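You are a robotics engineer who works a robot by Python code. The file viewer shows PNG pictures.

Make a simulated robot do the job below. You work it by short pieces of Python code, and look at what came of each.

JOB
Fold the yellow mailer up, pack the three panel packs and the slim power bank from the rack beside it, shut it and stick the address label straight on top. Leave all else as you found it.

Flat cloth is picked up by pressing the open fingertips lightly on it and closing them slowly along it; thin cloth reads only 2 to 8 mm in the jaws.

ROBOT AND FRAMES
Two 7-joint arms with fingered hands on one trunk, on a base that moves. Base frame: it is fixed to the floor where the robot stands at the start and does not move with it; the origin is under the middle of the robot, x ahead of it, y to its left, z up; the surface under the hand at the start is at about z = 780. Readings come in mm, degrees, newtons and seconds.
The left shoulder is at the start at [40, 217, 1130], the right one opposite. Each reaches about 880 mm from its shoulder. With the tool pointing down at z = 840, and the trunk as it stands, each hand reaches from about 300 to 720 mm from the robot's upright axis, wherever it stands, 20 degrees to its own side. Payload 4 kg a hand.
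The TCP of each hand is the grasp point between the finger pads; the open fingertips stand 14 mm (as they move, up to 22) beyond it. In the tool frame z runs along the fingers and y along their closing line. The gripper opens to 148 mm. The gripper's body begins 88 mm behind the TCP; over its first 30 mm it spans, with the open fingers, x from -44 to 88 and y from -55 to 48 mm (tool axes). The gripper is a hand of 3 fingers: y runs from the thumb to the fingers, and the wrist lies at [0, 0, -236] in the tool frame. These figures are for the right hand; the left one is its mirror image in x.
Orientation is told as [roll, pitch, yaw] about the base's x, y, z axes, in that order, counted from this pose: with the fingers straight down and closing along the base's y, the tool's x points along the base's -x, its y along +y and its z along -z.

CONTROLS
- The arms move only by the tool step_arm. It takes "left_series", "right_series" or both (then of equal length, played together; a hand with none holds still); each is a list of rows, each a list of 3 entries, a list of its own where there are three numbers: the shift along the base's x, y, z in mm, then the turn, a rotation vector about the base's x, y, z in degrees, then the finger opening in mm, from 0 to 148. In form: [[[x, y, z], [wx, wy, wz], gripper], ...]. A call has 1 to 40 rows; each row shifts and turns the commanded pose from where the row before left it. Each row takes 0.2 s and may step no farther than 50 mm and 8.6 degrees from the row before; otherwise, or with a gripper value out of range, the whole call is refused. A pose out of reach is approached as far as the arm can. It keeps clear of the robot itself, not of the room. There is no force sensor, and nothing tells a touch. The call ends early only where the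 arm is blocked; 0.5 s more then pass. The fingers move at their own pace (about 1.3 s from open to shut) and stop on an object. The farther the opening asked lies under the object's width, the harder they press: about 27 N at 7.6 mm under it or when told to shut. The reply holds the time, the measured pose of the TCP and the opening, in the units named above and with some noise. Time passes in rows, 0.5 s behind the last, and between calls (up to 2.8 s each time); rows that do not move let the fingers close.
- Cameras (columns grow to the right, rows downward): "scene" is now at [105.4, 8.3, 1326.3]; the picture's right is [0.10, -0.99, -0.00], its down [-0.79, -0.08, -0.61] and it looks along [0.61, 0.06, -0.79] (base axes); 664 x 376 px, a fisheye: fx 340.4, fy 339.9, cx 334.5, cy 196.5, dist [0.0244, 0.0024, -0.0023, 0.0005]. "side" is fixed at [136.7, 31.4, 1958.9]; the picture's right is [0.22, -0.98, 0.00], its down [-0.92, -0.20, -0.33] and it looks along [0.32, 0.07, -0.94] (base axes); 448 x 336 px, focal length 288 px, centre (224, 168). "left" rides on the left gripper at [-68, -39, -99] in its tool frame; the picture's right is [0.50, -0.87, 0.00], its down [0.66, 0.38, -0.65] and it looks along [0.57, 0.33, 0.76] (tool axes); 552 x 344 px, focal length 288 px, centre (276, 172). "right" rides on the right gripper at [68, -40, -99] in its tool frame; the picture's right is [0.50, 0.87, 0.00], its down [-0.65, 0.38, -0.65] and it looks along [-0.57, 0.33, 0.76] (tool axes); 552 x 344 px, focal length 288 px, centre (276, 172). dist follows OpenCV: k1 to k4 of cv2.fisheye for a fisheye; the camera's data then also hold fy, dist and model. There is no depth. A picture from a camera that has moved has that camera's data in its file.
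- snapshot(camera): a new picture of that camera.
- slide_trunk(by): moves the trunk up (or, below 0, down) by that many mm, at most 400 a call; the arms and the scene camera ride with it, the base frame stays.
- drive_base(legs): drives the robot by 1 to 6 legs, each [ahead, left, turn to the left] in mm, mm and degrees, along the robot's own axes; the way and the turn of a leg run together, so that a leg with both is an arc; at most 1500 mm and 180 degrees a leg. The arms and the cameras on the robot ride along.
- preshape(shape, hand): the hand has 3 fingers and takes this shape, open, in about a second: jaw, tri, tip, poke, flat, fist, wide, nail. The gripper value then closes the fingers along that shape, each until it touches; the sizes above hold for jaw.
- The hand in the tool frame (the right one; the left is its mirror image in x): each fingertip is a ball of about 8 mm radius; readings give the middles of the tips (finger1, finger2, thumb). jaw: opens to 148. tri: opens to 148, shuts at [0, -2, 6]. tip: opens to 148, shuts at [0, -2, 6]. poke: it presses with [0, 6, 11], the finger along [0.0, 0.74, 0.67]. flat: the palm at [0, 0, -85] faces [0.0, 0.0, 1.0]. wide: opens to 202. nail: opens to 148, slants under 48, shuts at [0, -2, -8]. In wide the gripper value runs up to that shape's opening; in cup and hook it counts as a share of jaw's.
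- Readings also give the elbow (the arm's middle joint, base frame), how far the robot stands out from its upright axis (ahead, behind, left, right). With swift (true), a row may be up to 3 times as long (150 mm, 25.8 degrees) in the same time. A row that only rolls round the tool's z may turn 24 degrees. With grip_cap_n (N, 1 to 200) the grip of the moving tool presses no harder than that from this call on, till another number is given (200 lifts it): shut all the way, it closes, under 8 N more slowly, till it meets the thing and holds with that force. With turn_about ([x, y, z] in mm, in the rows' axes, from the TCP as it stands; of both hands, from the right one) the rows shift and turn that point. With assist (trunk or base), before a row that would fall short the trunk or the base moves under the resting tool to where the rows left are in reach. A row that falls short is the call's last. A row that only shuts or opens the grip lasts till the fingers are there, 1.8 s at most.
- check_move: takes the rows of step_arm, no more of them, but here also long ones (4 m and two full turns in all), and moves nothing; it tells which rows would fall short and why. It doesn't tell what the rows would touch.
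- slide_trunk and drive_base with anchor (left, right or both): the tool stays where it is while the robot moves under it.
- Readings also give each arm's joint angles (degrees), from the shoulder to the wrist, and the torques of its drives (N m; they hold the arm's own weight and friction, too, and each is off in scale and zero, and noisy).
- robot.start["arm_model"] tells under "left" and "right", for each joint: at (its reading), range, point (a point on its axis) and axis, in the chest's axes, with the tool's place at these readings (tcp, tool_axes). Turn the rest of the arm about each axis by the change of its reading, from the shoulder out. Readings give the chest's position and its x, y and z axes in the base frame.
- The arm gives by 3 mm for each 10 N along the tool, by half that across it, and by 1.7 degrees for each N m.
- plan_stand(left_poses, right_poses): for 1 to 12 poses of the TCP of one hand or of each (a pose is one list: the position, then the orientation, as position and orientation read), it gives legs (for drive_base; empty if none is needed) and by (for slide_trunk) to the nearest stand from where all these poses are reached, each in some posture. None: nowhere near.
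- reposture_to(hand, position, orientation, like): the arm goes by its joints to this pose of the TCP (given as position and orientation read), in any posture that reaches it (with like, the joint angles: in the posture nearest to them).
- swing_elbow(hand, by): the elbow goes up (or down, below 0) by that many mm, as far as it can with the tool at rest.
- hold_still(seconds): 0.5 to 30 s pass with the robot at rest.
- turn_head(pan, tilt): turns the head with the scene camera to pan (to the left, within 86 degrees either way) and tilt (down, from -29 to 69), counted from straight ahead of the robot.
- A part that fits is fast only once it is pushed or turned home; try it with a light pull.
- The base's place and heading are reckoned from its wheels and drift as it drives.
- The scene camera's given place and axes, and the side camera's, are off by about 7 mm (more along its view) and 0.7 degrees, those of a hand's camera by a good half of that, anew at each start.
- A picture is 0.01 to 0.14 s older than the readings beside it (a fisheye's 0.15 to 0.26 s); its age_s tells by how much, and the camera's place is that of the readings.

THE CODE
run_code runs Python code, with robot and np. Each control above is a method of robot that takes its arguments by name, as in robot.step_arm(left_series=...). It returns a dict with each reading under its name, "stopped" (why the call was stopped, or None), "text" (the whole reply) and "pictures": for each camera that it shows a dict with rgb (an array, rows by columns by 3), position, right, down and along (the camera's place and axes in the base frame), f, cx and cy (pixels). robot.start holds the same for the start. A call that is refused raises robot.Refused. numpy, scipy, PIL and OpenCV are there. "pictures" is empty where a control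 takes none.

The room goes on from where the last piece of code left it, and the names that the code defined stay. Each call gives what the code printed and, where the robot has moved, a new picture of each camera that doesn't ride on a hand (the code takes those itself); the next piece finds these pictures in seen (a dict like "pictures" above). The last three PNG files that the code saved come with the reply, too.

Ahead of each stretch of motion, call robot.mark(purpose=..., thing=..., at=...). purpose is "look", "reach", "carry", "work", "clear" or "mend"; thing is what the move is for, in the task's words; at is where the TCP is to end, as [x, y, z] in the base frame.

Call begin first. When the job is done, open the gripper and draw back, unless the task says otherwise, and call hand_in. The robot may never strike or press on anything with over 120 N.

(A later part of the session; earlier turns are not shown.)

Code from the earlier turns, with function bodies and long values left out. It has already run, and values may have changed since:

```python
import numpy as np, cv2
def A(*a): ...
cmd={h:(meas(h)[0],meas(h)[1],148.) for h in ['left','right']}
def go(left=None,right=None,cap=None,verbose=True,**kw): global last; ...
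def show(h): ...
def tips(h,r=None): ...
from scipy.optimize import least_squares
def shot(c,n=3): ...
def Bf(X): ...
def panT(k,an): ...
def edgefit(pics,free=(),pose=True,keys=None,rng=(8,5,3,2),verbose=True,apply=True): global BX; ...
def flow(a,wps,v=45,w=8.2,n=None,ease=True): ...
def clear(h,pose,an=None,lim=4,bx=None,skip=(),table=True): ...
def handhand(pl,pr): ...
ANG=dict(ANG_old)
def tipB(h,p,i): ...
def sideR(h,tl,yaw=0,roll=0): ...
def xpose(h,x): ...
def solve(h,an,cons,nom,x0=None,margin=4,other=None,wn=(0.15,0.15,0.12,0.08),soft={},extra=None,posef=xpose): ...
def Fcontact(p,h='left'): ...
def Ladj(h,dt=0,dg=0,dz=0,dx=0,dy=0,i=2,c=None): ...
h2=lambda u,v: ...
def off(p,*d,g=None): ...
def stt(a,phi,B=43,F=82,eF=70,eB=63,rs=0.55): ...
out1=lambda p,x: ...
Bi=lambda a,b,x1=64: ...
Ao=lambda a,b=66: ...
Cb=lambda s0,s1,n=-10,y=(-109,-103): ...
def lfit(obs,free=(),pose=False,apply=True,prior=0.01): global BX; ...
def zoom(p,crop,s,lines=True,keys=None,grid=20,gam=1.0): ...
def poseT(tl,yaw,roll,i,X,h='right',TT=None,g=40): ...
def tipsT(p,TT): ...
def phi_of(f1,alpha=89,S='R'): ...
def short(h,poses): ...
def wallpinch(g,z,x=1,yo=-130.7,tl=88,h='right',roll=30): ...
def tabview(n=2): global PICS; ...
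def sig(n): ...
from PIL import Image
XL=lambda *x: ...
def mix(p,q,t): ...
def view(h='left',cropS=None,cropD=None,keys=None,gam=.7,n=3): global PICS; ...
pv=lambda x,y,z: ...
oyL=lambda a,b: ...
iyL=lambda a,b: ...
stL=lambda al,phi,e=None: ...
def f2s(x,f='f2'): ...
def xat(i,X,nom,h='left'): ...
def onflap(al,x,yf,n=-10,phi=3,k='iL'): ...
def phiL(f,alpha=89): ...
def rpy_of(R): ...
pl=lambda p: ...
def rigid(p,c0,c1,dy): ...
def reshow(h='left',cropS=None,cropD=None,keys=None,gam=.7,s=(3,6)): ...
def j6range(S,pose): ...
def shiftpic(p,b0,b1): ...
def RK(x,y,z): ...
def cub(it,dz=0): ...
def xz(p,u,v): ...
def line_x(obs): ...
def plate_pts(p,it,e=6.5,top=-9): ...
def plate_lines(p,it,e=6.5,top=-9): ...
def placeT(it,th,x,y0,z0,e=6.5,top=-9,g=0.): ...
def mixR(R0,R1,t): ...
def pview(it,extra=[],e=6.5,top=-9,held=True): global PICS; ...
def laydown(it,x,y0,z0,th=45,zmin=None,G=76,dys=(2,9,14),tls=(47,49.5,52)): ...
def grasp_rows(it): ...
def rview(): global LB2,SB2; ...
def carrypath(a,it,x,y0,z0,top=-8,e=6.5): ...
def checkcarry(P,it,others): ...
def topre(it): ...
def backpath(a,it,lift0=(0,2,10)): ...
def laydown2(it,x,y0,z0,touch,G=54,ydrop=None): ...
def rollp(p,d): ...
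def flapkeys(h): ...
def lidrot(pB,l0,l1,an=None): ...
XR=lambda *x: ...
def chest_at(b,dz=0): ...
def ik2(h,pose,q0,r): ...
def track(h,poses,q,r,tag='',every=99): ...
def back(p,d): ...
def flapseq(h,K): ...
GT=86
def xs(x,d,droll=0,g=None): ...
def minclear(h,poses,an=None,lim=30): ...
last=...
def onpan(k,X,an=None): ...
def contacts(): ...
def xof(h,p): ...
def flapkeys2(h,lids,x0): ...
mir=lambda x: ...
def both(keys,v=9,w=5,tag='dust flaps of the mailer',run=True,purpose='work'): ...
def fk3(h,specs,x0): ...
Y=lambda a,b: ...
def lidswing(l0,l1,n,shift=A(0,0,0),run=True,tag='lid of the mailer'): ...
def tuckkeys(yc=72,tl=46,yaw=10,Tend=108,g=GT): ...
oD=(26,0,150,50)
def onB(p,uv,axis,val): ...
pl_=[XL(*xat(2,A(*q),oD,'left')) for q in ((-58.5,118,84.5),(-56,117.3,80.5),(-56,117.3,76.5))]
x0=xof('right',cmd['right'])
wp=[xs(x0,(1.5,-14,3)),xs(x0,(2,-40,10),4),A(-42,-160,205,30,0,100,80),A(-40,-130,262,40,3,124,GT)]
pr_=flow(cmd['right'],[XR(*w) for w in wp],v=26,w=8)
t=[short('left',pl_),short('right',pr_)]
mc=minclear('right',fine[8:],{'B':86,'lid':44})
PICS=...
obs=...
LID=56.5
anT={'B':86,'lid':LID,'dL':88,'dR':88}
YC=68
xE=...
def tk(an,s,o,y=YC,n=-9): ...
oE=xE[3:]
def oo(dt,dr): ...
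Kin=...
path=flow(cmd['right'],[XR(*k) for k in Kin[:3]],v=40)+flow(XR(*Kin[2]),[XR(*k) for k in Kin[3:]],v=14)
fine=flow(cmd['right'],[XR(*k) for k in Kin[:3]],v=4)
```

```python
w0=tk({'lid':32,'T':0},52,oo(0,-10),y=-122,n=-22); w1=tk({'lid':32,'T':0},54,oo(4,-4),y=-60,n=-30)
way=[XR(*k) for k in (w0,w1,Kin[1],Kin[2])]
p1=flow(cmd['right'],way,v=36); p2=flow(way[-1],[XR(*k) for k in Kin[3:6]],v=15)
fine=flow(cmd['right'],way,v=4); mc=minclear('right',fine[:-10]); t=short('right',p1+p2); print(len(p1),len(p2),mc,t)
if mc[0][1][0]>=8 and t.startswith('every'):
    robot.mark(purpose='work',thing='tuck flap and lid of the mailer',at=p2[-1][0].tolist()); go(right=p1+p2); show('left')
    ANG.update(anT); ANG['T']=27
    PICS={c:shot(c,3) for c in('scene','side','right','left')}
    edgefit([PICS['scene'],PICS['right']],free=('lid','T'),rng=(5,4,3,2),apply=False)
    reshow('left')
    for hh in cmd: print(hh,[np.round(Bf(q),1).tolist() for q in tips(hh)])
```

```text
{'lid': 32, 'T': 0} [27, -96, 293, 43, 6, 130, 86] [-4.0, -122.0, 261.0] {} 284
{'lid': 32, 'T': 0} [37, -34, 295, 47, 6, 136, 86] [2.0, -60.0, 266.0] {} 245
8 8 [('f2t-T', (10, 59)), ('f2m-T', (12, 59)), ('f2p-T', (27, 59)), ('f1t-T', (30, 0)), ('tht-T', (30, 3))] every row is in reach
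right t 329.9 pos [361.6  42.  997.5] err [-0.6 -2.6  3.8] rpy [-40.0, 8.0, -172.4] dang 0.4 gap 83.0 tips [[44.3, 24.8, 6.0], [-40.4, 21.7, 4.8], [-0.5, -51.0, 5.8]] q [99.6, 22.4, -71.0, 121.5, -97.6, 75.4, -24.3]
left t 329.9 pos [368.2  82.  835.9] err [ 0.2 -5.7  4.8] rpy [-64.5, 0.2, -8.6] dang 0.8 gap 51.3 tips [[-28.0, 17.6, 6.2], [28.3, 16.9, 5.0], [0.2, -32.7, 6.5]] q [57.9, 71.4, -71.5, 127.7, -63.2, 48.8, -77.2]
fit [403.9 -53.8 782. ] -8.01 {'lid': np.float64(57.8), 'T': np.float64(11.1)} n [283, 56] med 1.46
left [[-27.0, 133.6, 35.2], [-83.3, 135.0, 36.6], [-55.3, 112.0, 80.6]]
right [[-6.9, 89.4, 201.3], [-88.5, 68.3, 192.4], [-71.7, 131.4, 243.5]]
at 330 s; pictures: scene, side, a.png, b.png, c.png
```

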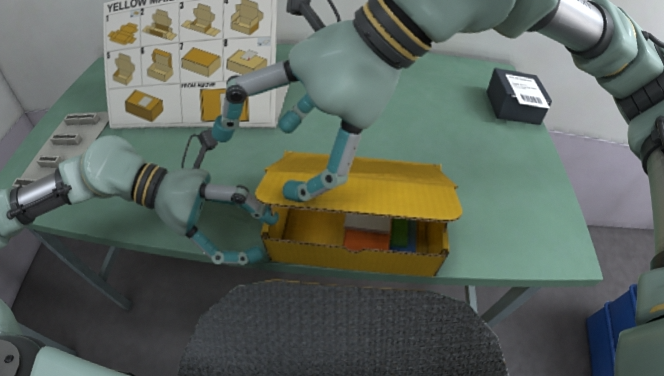

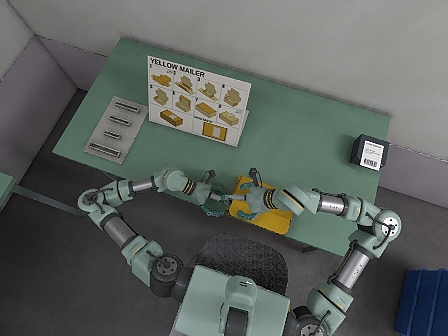

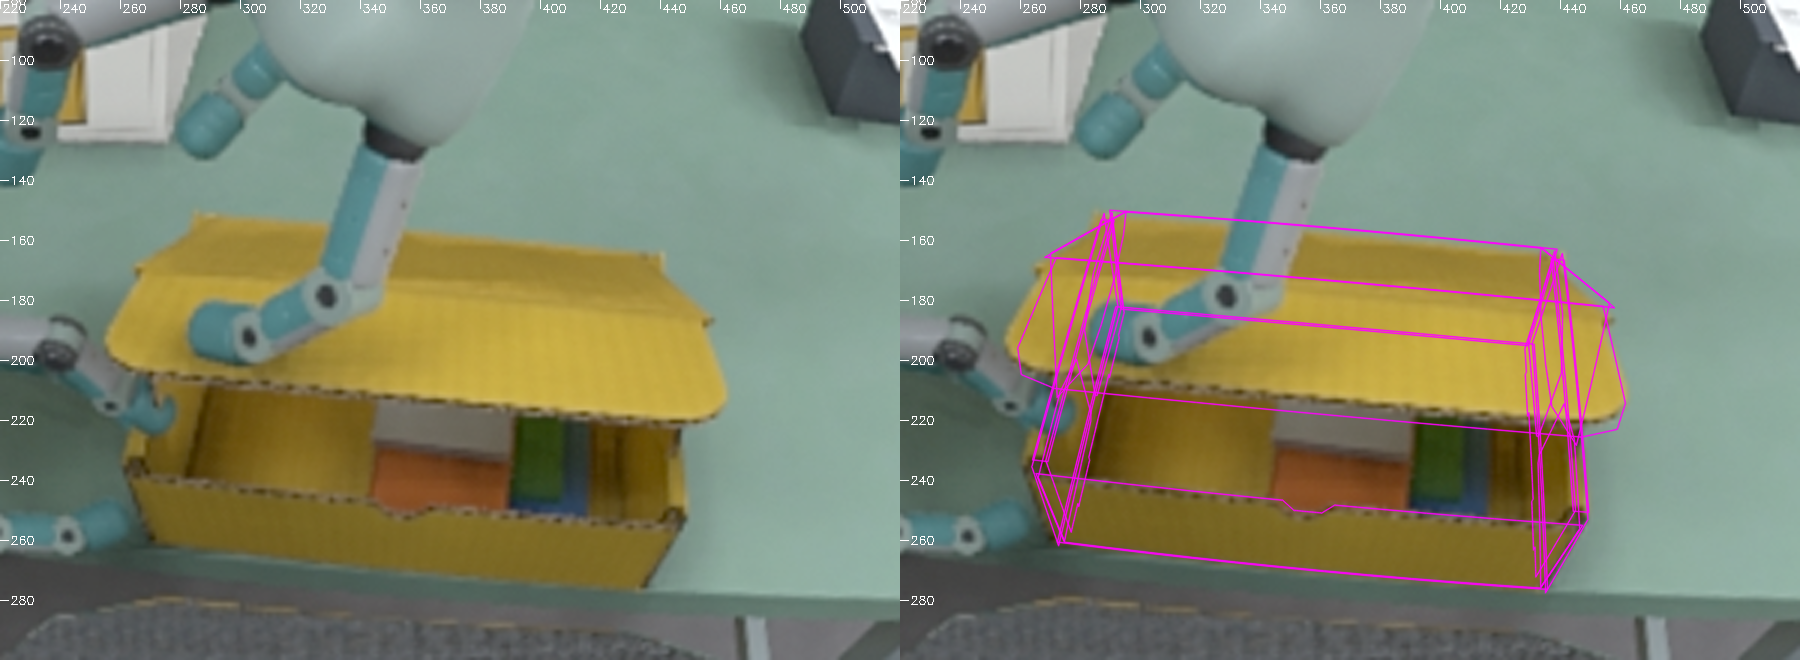

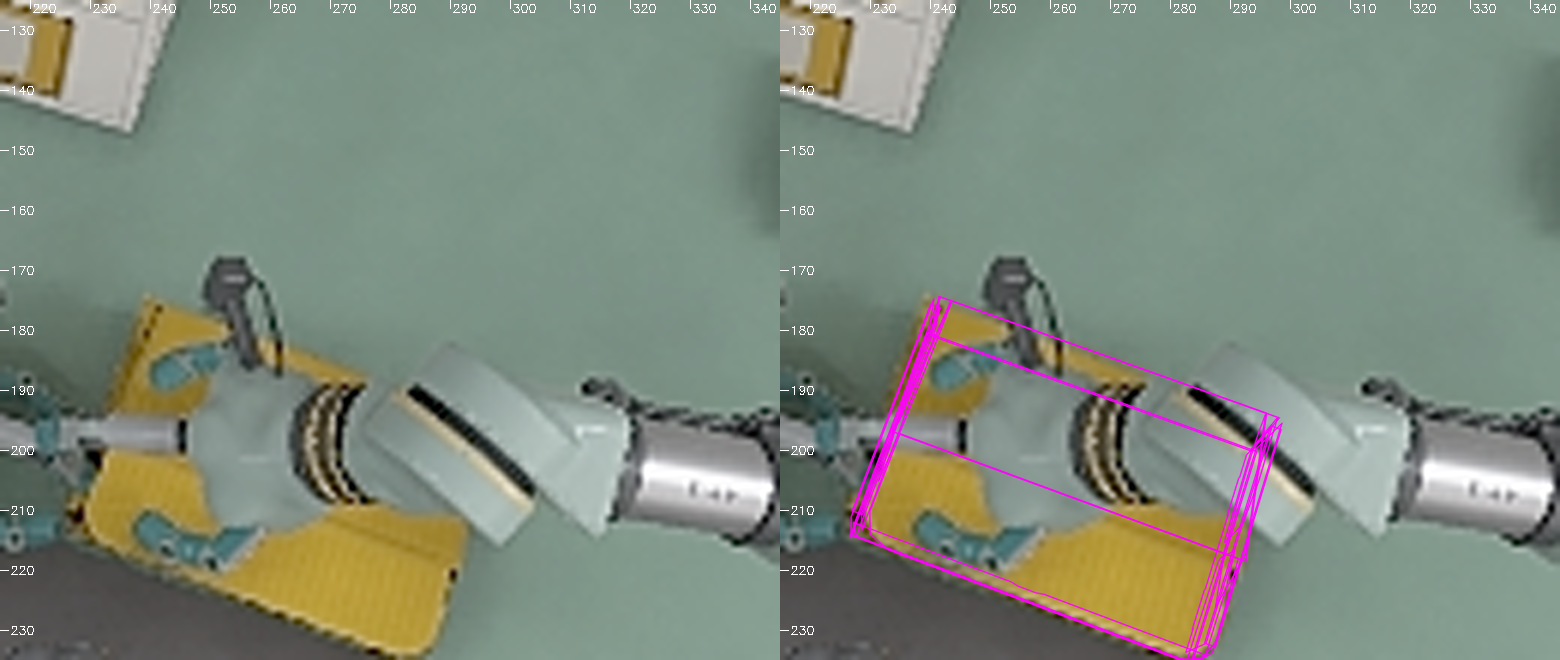

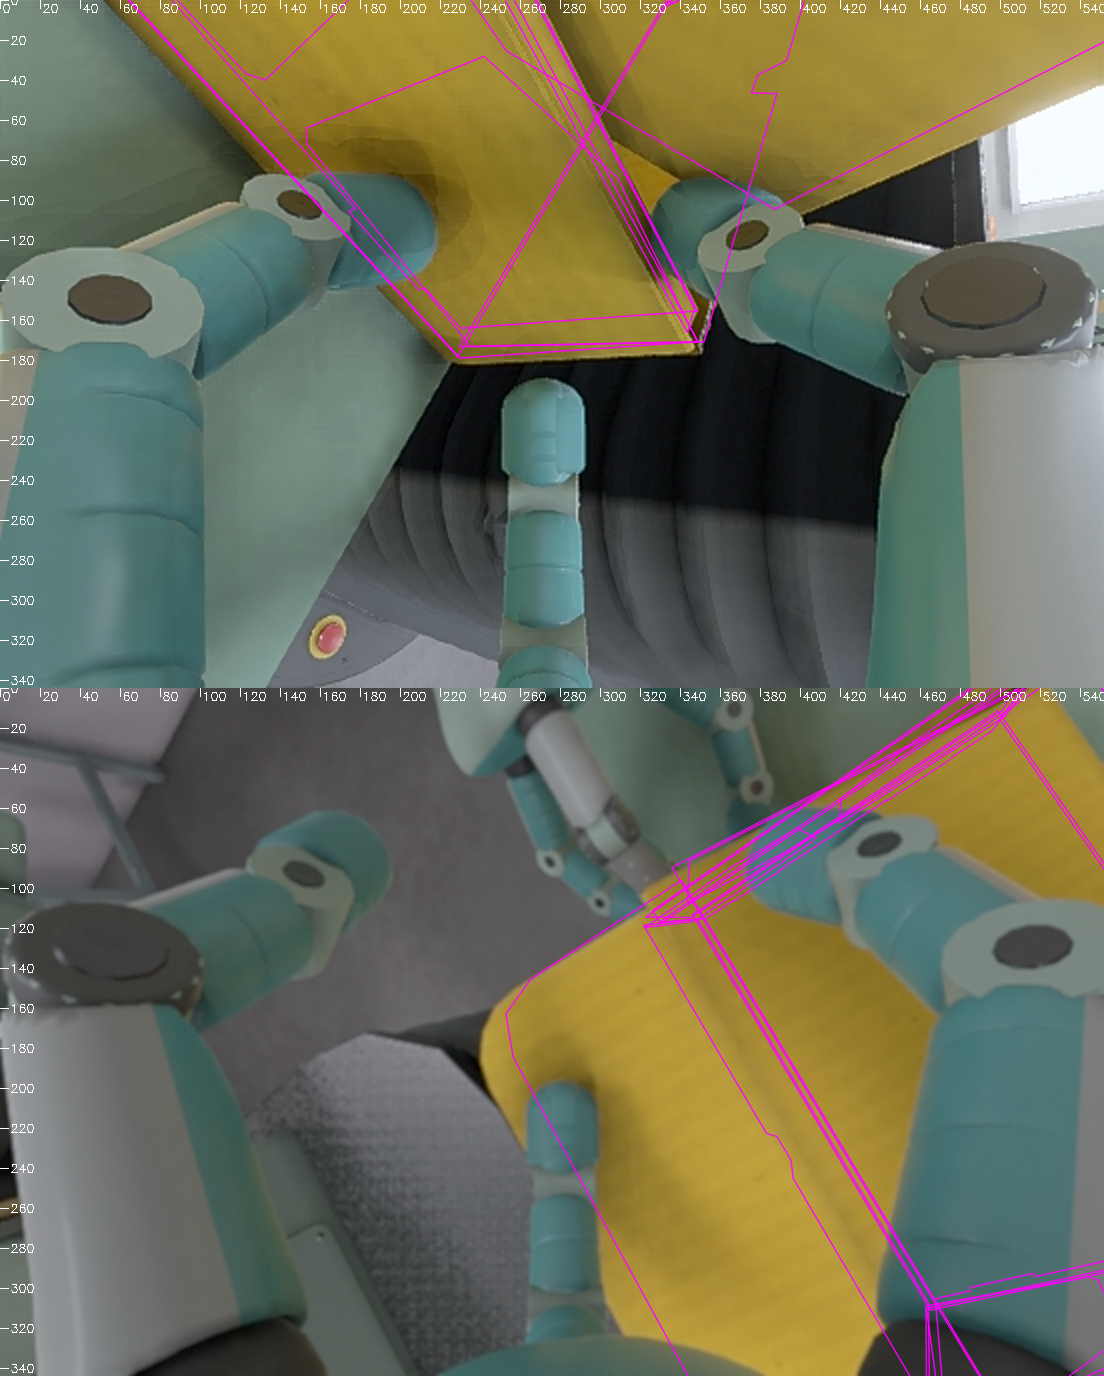

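```python
print(last['text'])
r=robot.snapshot(camera='left'); print(r['text'][:900])
ANG.update(B=88,lid=55,T=17)
obs=[(PICS['scene'],'lid',(303,109.5),(265,170)),(PICS['scene'],'lid',(303,-109.5),(457.5,187)),(PICS['scene'],'T',((374,87),(374,-87)),(330,210.5)),(PICS['scene'],'T',((374,87),(374,-87)),(420,218.5)),(PICS['scene'],'B',((152,118),(152,-118)),(400,160.5)),
 (PICS['right'],'T',((374,87),(374,-87)),(262,226)),(PICS['right'],'T',((374,87),(374,-87)),(306,318)),(PICS['right'],'lid',((303,109),(303,-109)),(380,190)),(PICS['right'],'lid',((303,109),(303,-109)),(430,270))]
lfit(obs,free=('B','lid','T'),prior=0.1)
reshow('left')
```

```text
time_s: 329.9
left_position: [368.2, 82.0, 835.9]
left_orientation: [-64.5, 0.2, -8.6]
left_finger_gap: 51.3
left_shape: jaw
left_fingertips: [[-28.0, 17.6, 6.2], [28.3, 16.9, 5.0], [0.2, -32.7, 6.5]]
left_joint angles: [57.9, 71.4, -71.5, 127.7, -63.2, 48.8, -77.2]
left_joint torques: [6.44, 8.64, 2.94, -1.77, -1.51, 0.1, 0.1]
left_elbow: [241.7, 521.1, 962.4]
right_position: [361.6, 42.0, 997.5]
right_orientation: [-40.0, 8.0, -172.4]
right_finger_gap: 83.0
right_shape: jaw
right_fingertips: [[44.3, 24.8, 6.0], [-40.4, 21.7, 4.8], [-0.5, -51.0, 5.8]]
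right_joint angles: [99.6, 22.4, -71.0, 121.5, -97.6, 75.4, -24.3]
right_joint torques: [12.36, -0.94, 4.35, -0.32, 0.24, 0.05, -0.19]
right_elbow: [356.9, -376.1, 1096.7]
right joints allow a turn about the tool's z of: [200.0, -140.0]
trunk travel left (down, up): [-200.0, 306.0]
robot x, y, heading: [14.3, -5.9, -6.5]
stands out: [453.0, 276.0, 625.0, 397.0]
chest position: [16.4, -9.3, 1031.7]
chest axes: [[0.9939, -0.1099, -0.0028], [0.1099, 0.9939, 0.0002], [0.0027, -0.0005, 1.0]]
head pan, tilt: [5.7, 51.9]
taken
lfit [404.3 -56.3 782. ] -8.0 {'B': 91.2, 'lid': 51.8, 'T': 15.6} res [ 1.8  0.2  1.3  0.3  0.1 -0.1 -1.3 -2.5  2.6  1.3 -0.6]
at 330 s; pictures: a.png, b.png, c.png
```

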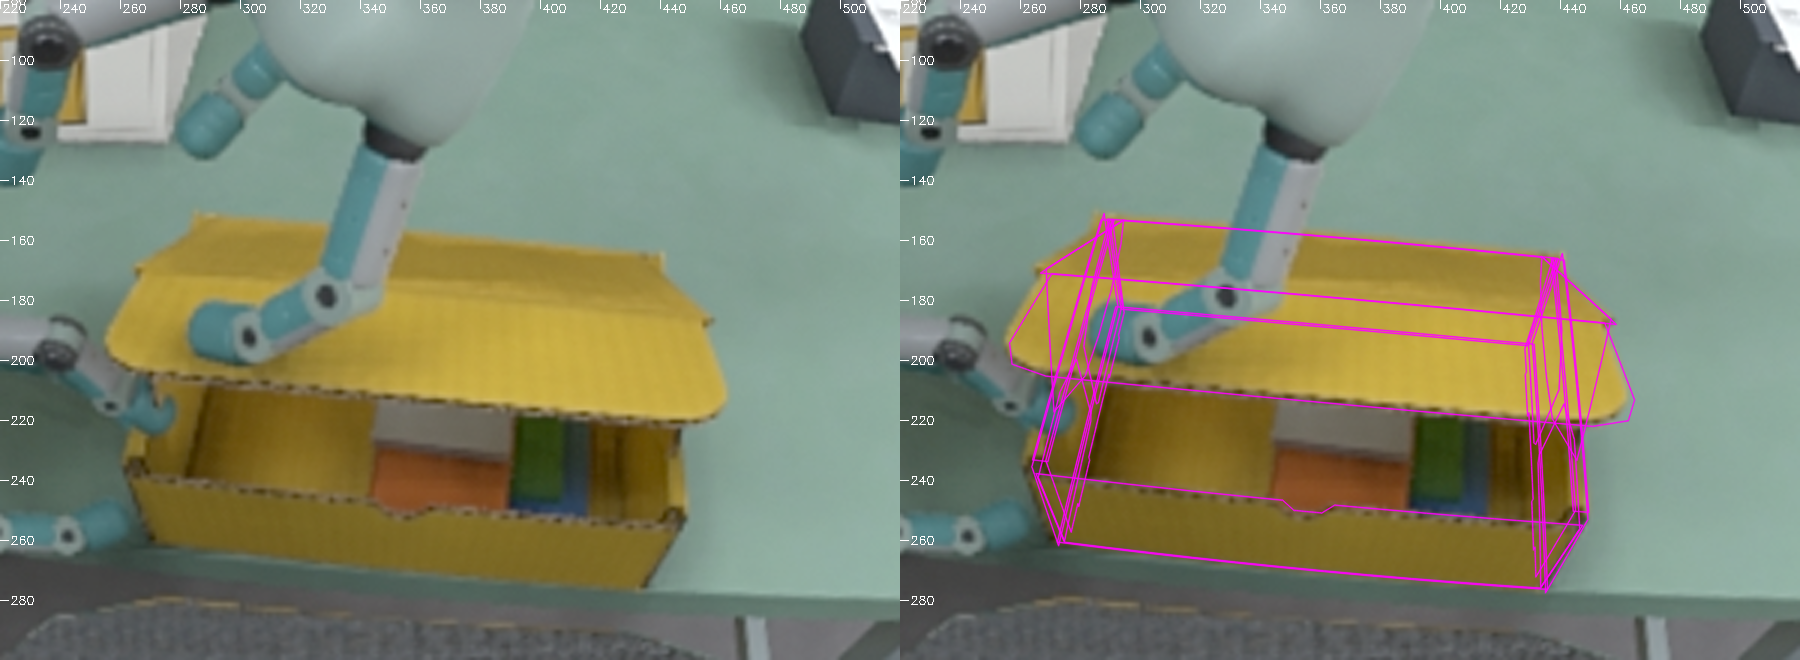

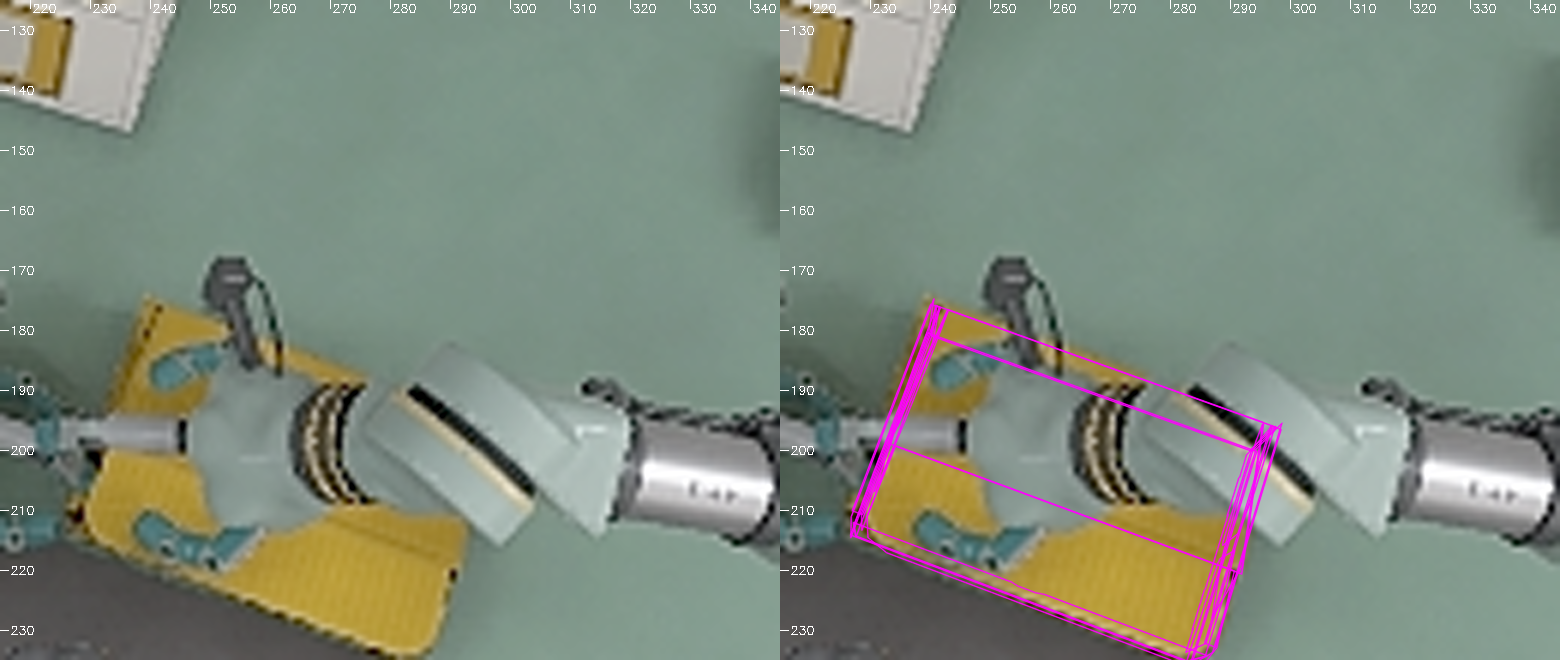

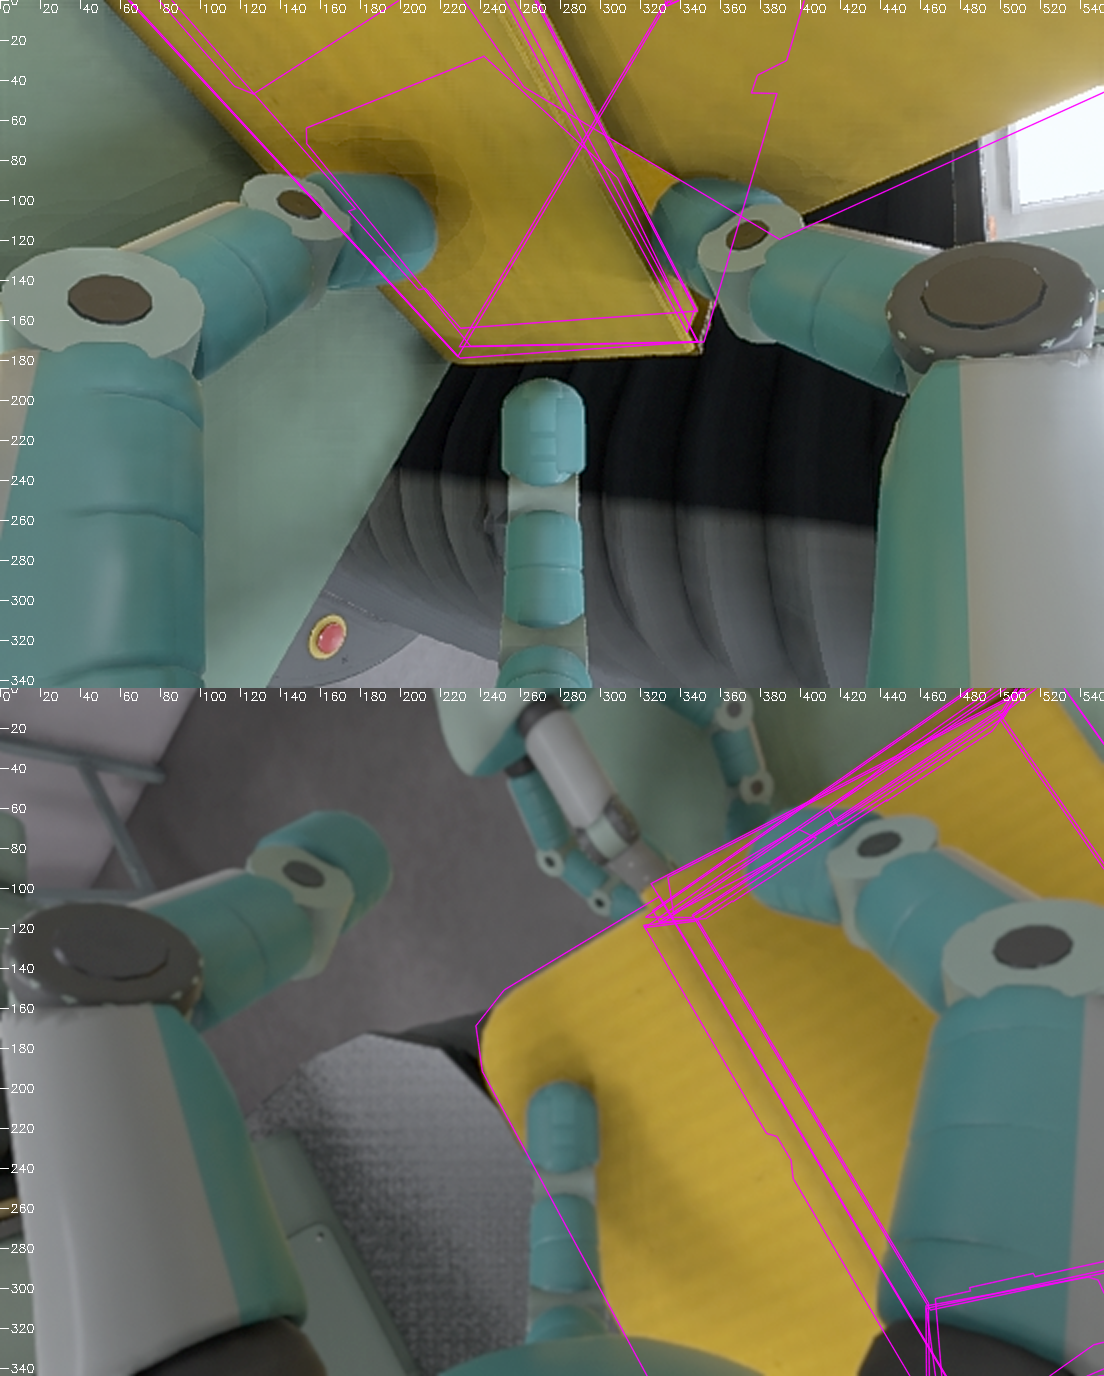

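```python
anT={'B':90,'lid':53,'dL':88,'dR':88}
Ks=[tk({**anT,'T':45},58,oo(4,-4)),tk({**anT,'T':68},57,oo(2,-5)),tk({**anT,'T':90},56,oo(1,-5))]
p2=flow(cmd['right'],[XR(*k) for k in Ks],v=12); t=short('right',p2); print(len(p2),t)
if t.startswith('every'):
    robot.mark(purpose='work',thing='tuck flap of the mailer',at=p2[-1][0].tolist()); go(right=p2); show('left')
    ANG.update(anT); ANG['T']=80
    PICS={c:shot(c,3) for c in('scene','side','right','left')}
    reshow('left')
    for hh in cmd: print(hh,[np.round(Bf(q),1).tolist() for q in tips(hh)],last[hh+'_joint torques'])
```

```text
{'lid': 53, 'T': 45} [-67, 94, 194, 47, 6, 136, 86] [-102.0, 68.0, 165.0] {'f2t-T': -1} 75
{'lid': 53, 'T': 68} [-62, 93, 173, 45, 6, 135, 86] [-97.0, 68.0, 143.0] {'f1t-lid': 4, 'f2t-T': -1} 65
{'lid': 53, 'T': 90} [-50, 92, 156, 44, 6, 135, 86] [-84.0, 68.0, 125.0] {'f1t-lid': -2, 'f2t-T': -2, 'f2m-T': 6} 53
6 every row is in reach
right t 331.7 pos [366.4  42.1 939.8] err [-1.7  0.   2.2] rpy [-45.2, 10.2, -171.7] dang 0.3 gap 89.1 tips [[45.3, 23.4, 5.5], [-50.3, 26.9, 6.9], [-0.5, -51.0, 5.8]] q [89.6, 25.9, -74.1, 126.6, -105.2, 67.0, -24.4]
left t 331.7 pos [368.3  82.5 835. ] err [ 0.3 -5.2  3.9] rpy [-64.3, 0.4, -8.5] dang 0.7 gap 50.6 tips [[-29.0, 17.1, 6.1], [28.3, 16.9, 5.0], [0.2, -32.7, 6.5]] q [58.1, 71.3, -71.6, 127.7, -63.6, 48.8, -76.8]
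left [[-26.1, 134.1, 34.7], [-83.4, 135.5, 35.8], [-55.2, 112.4, 79.6]] [6.47, 8.23, 4.01, -1.42, -0.98, 0.11, -0.08]
right [[-1.4, 93.6, 145.7], [-90.7, 66.0, 125.3], [-68.4, 128.9, 189.3]] [12.27, 2.04, 4.71, -0.63, -0.66, 0.13, -0.26]
at 332 s; pictures: scene, side, a.png, b.png, c.png
```

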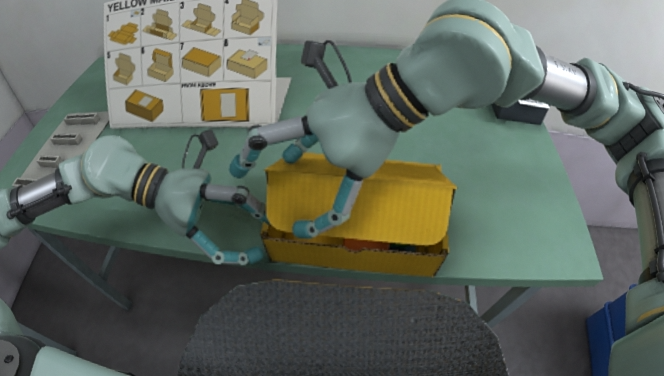

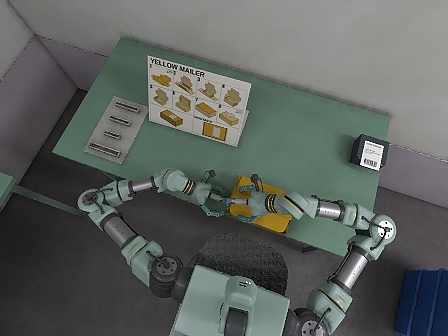

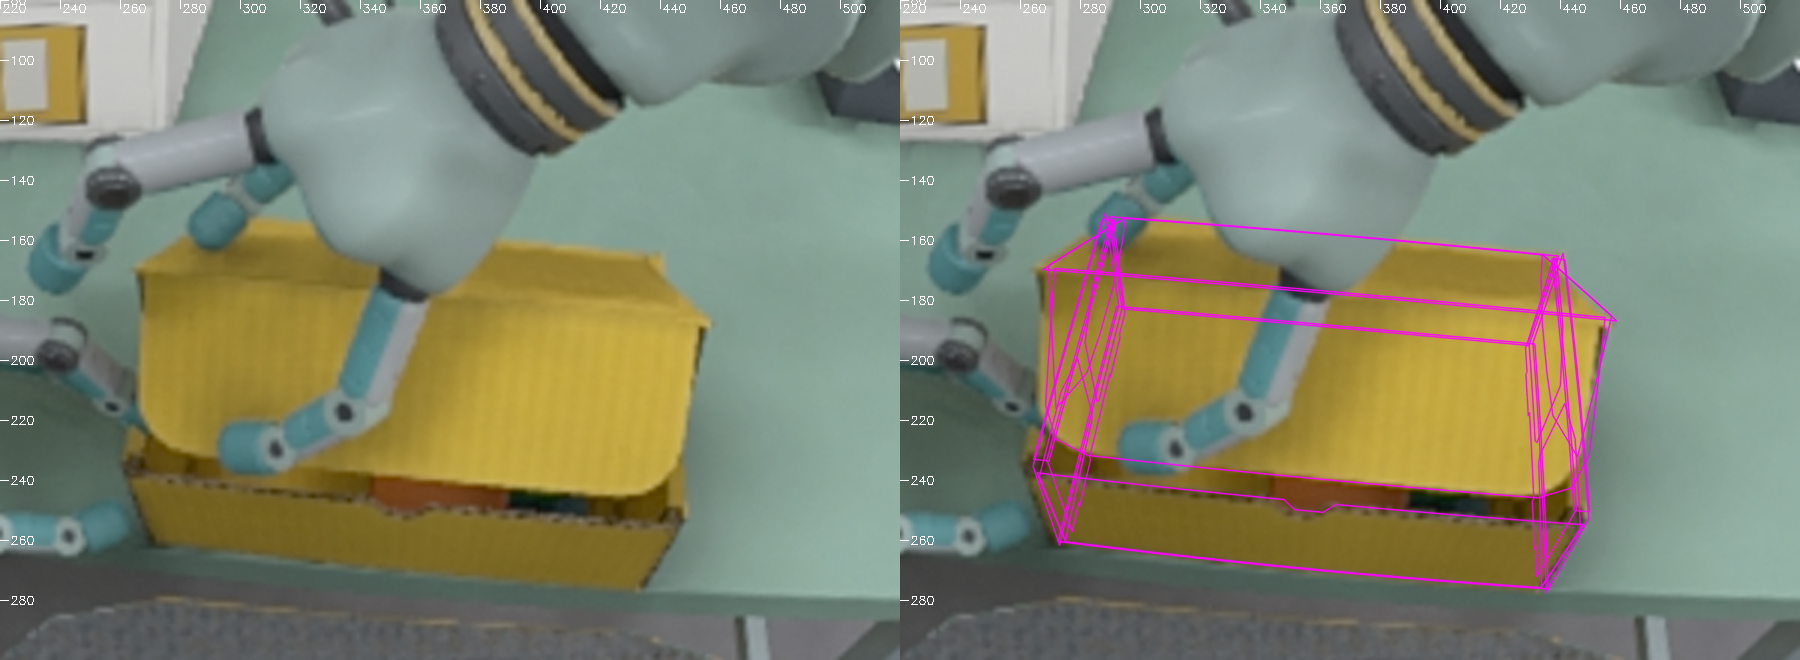

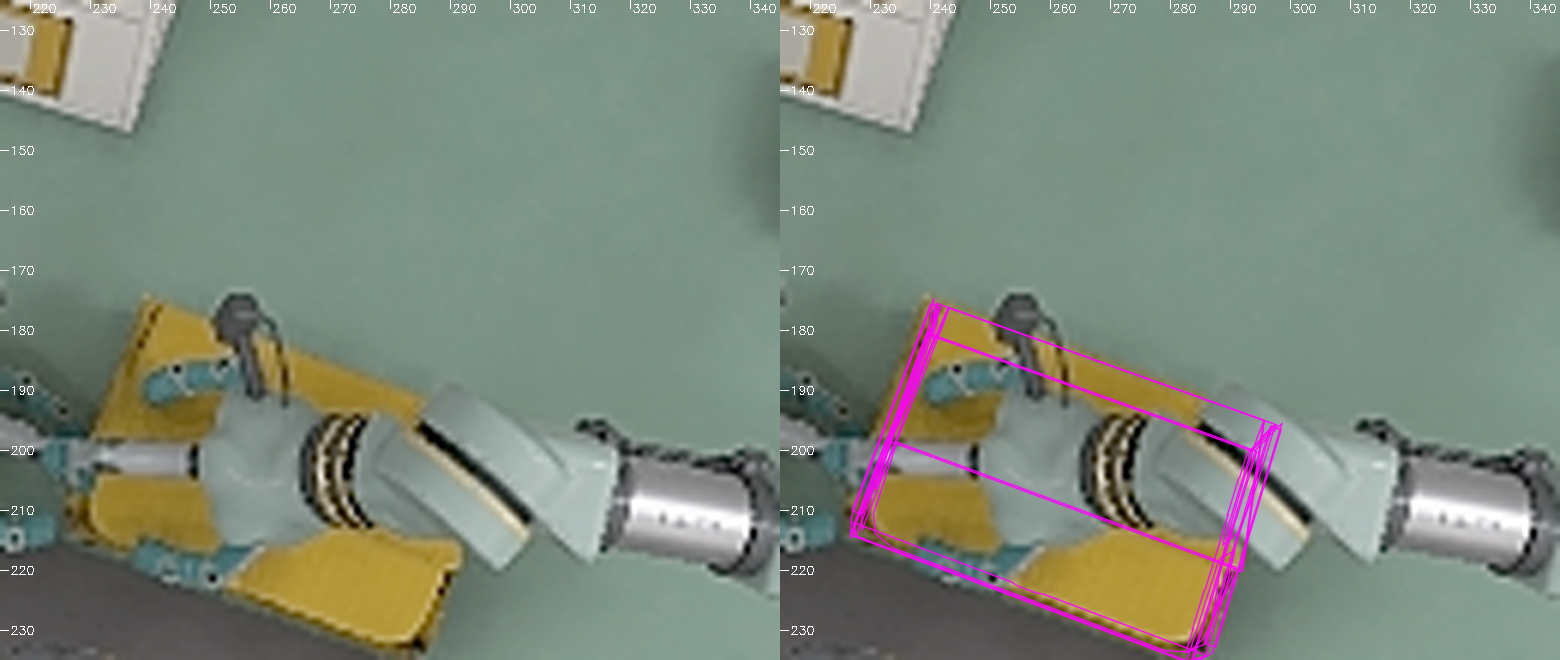

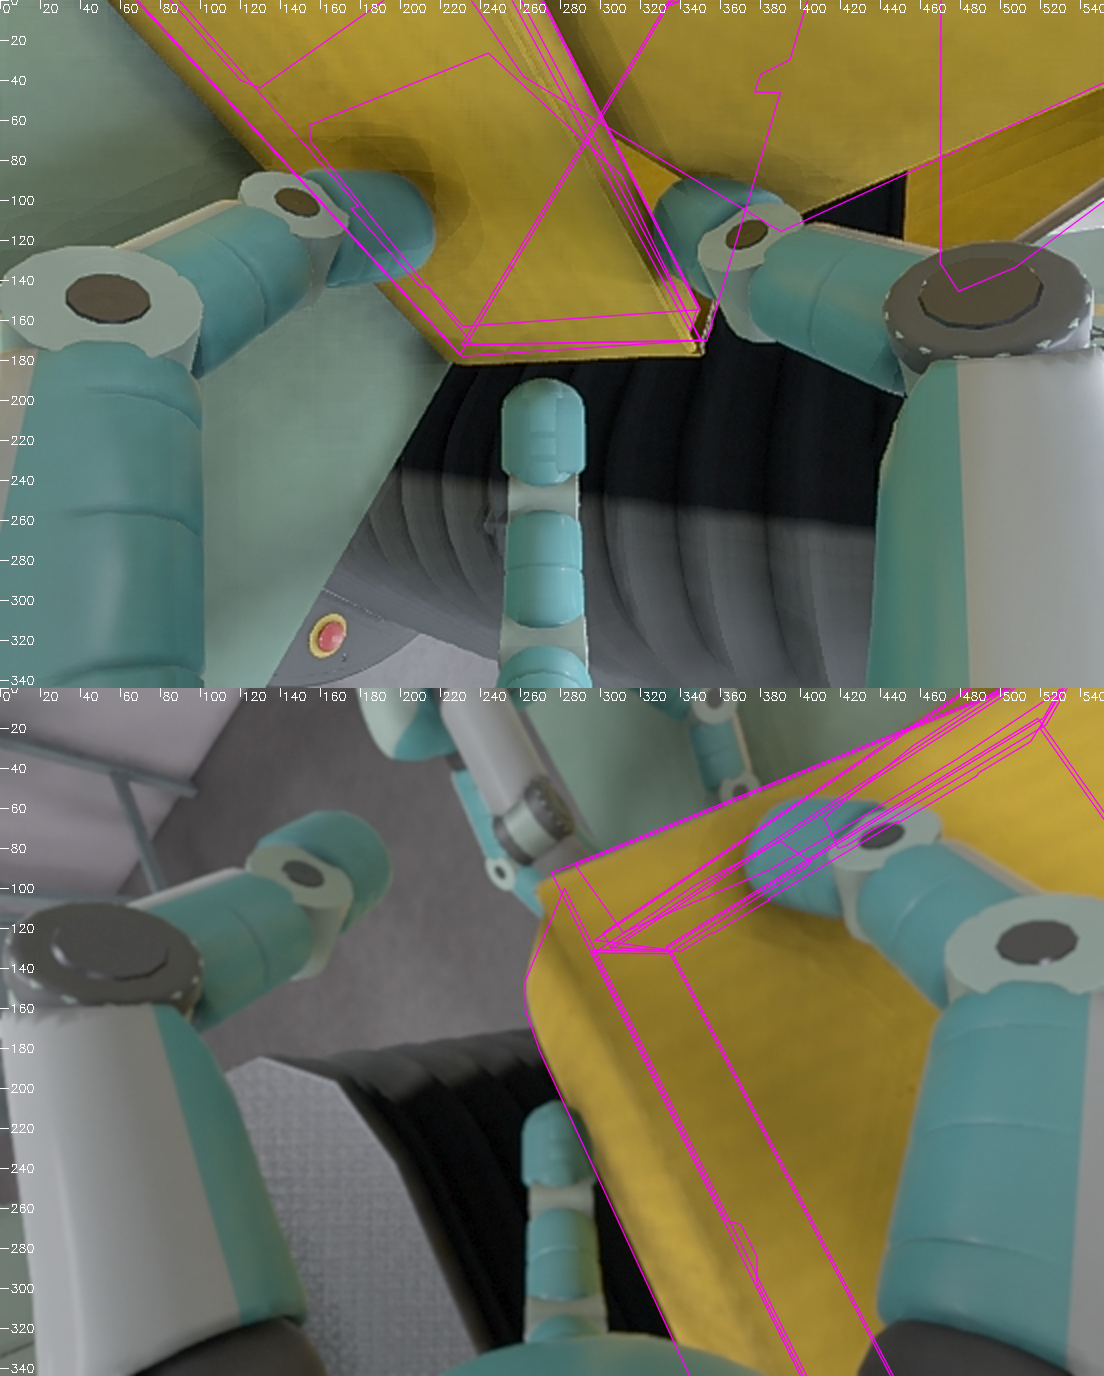

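```python
tipE=((374,87),(374,-87))
obs=[(PICS['scene'],'lid',(303,109.5),(265,169.5)),(PICS['scene'],'lid',(303,-109.5),(457,188)),(PICS['scene'],'T',tipE,(345,238)),(PICS['scene'],'T',tipE,(420,245)),(PICS['scene'],'B',((152,118),(152,-118)),(410,162)),
 (PICS['left'],'T',tipE,(453,90)),(PICS['left'],'T',tipE,(453,118)),(PICS['right'],'lid',(303,109.5),(268,99)),(PICS['left'],'dL',((274,176),(298,109.5)),(450,87)),(PICS['left'],'dL',((274,176),(298,109.5)),(545,44))]
lfit(obs,free=('B','lid','T'),prior=0.1,apply=False)
edgefit([PICS['scene']],free=(),rng=(3,2),apply=False,keys=['base','F','oL','oR'])
lfit(obs,free=('B','lid','T'),prior=0.1)
T_=tips('right'); print('f2 on T',onpan('T',T_[1]),'f1 on lid',onpan('lid',T_[0]))
for k,q in (('B',(152,0)),('lid',(303,0)),('T',(374,0))):
    R,t=panT(k,ANG); print(k,(R@A(*q,-0.8)+t).round(1))
print(xof('right',cmd['right']).round(1))
Image.fromarray(zoom(PICS['scene'],(240,140,480,290),6,False,gam=.7)).save('a.png')
```

```text
lfit [404.3 -56.3 782. ] -8.0 {'B': 89.3, 'lid': 54.8, 'T': 84.7} res [ 2.8  1.3  1.5 -0.1 -0.4 -0.1  0.5 -0.8  0.8  9.4 -5.9 -0.3 -0.8]
fit [403.9 -54.9 782. ] -8.18 {} n [102] med 0.29
lfit [404.3 -56.3 782. ] -8.0 {'B': 89.3, 'lid': 54.8, 'T': 84.7} res [ 2.8  1.3  1.5 -0.1 -0.4 -0.1  0.5 -0.8  0.8  9.4 -5.9 -0.3 -0.8]
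f2 on T [361.8  66.  -11. ] f1 on lid [258.2  93.6 -12.1]
B [78.   0.  74.2]
lid [-44.3   0.  162.8]
T [-91.1   0.  109.4]
[-49.5  92.4 155.6  44.    6.  135.4  86. ]
at 332 s; pictures: a.png
```

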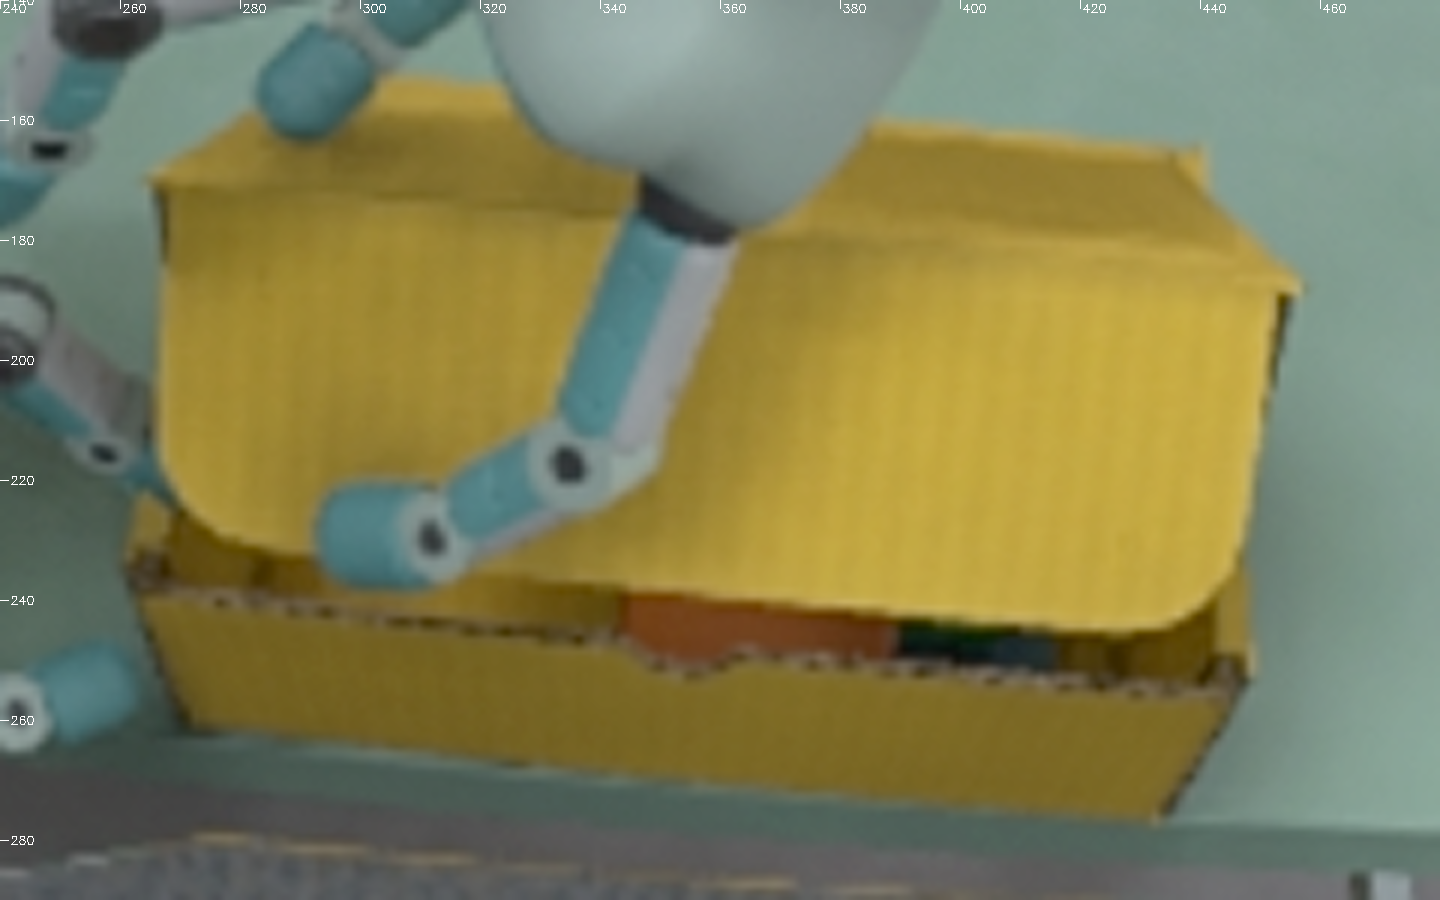

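```python
F2T=A(-51,27.2,6.9); F1T=A(45,24,5.8)
def pinchpose(an,s2,n1,tl=43,yaw=3,y=66,F2=F2T):
    """f2 (deflected) on the tuck at s2; f1 at distance n1 from the lid's outer side"""
    an={**ANG,**an}; R,t=panT('T',an); X=R@A(303+s2,y,-10)+t; Rl,tl_=panT('lid',an)
    def mk(r): Rh=sideR('right',tl,yaw,r); return X-Rh@F2,Rh
    f=lambda r:((mk(r[0])[0]+mk(r[0])[1]@F1T-tl_)@Rl)[2]+n1
    r=least_squares(f,[138.]).x[0]; p,Rh=mk(r); x=np.r_[p,tl,yaw,r,GT]
    print({k:round(an[k],1) for k in('B','lid','T')},x.round(1),'f2',X.round(1),'f1',((p+Rh@F1T-tl_)@Rl).round(1),'th',tipB('right',xpose('right',x),2).round(),handhand(cmd['left'],XR(*x)))
    return x
Ks=[pinchpose({'B':88.7,'lid':55.2,'T':96},55,12,tl=43.5,yaw=4.5),pinchpose({'B':88,'lid':55.5,'T':107},51,10.5)]
p2=flow(cmd['right'],[XR(*k) for k in Ks],v=7); t=short('right',p2); print(len(p2),t)
if t.startswith('every'):
    robot.mark(purpose='work',thing='tuck flap of the mailer',at=p2[-1][0].tolist()); go(right=p2); show('left')
    ANG.update(B=88,lid=55.5,T=107)
    PICS={c:shot(c,3) for c in('scene','side','right','left')}
    edgefit([PICS['scene']],free=(),rng=(3,2),apply=False,keys=['base','F','oL','oR'])
    reshow('left')
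    for hh in cmd: print(hh,[np.round(Bf(q),1).tolist() for q in tips(hh)],last[hh+'_joint torques'])
```

```text
{'B': 88.7, 'lid': 55.2, 'T': 96} [-35.   89.1 150.8  43.5   4.5 140.   86. ] f2 [-78.8  66.  120.2] f1 [240.5  86.2 -12. ] th [-47. 128. 183.] ('thp', 'tht', 50)
{'B': 88, 'lid': 55.5, 'T': 107} [-18.2  83.2 144.8  43.    3.  148.1  86. ] f2 [-67.5  66.  119. ] f1 [223.3  74.5 -10.5] th [-22. 123. 178.] ('tht', 'f2t', 50)
5 every row is in reach
right t 333.3 pos [395.2  28.7 929.6] err [-2.6  0.   2.8] rpy [-47.2, 1.7, 176.5] dang 0.4 gap 85.1 tips [[45.1, 22.1, 6.1], [-43.6, 26.5, 5.4], [-0.5, -51.0, 5.8]] q [86.8, 28.2, -73.5, 123.9, -106.6, 67.0, -15.1]
left t 333.3 pos [368.8  83.  835. ] err [ 0.8 -4.7  3.9] rpy [-64.3, 0.3, -8.3] dang 0.5 gap 50.6 tips [[-28.9, 16.1, 6.8], [28.3, 16.9, 5.0], [0.2, -32.7, 6.5]] q [58.0, 71.4, -71.5, 127.6, -63.4, 48.8, -77.0]
fit [404.1 -53.7 782. ] -8.24 {} n [107] med 0.28
left [[-25.7, 133.7, 35.4], [-82.9, 136.0, 35.8], [-54.7, 113.0, 79.6]] [6.75, 8.09, 3.22, -0.97, -1.11, 0.22, 0.02]
right [[25.5, 76.0, 128.6], [-62.5, 65.5, 123.2], [-25.4, 121.6, 181.0]] [12.85, 2.17, 4.13, -0.71, -0.21, 0.58, 0.04]
at 333 s; pictures: scene, side, a.png, b.png, c.png
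```

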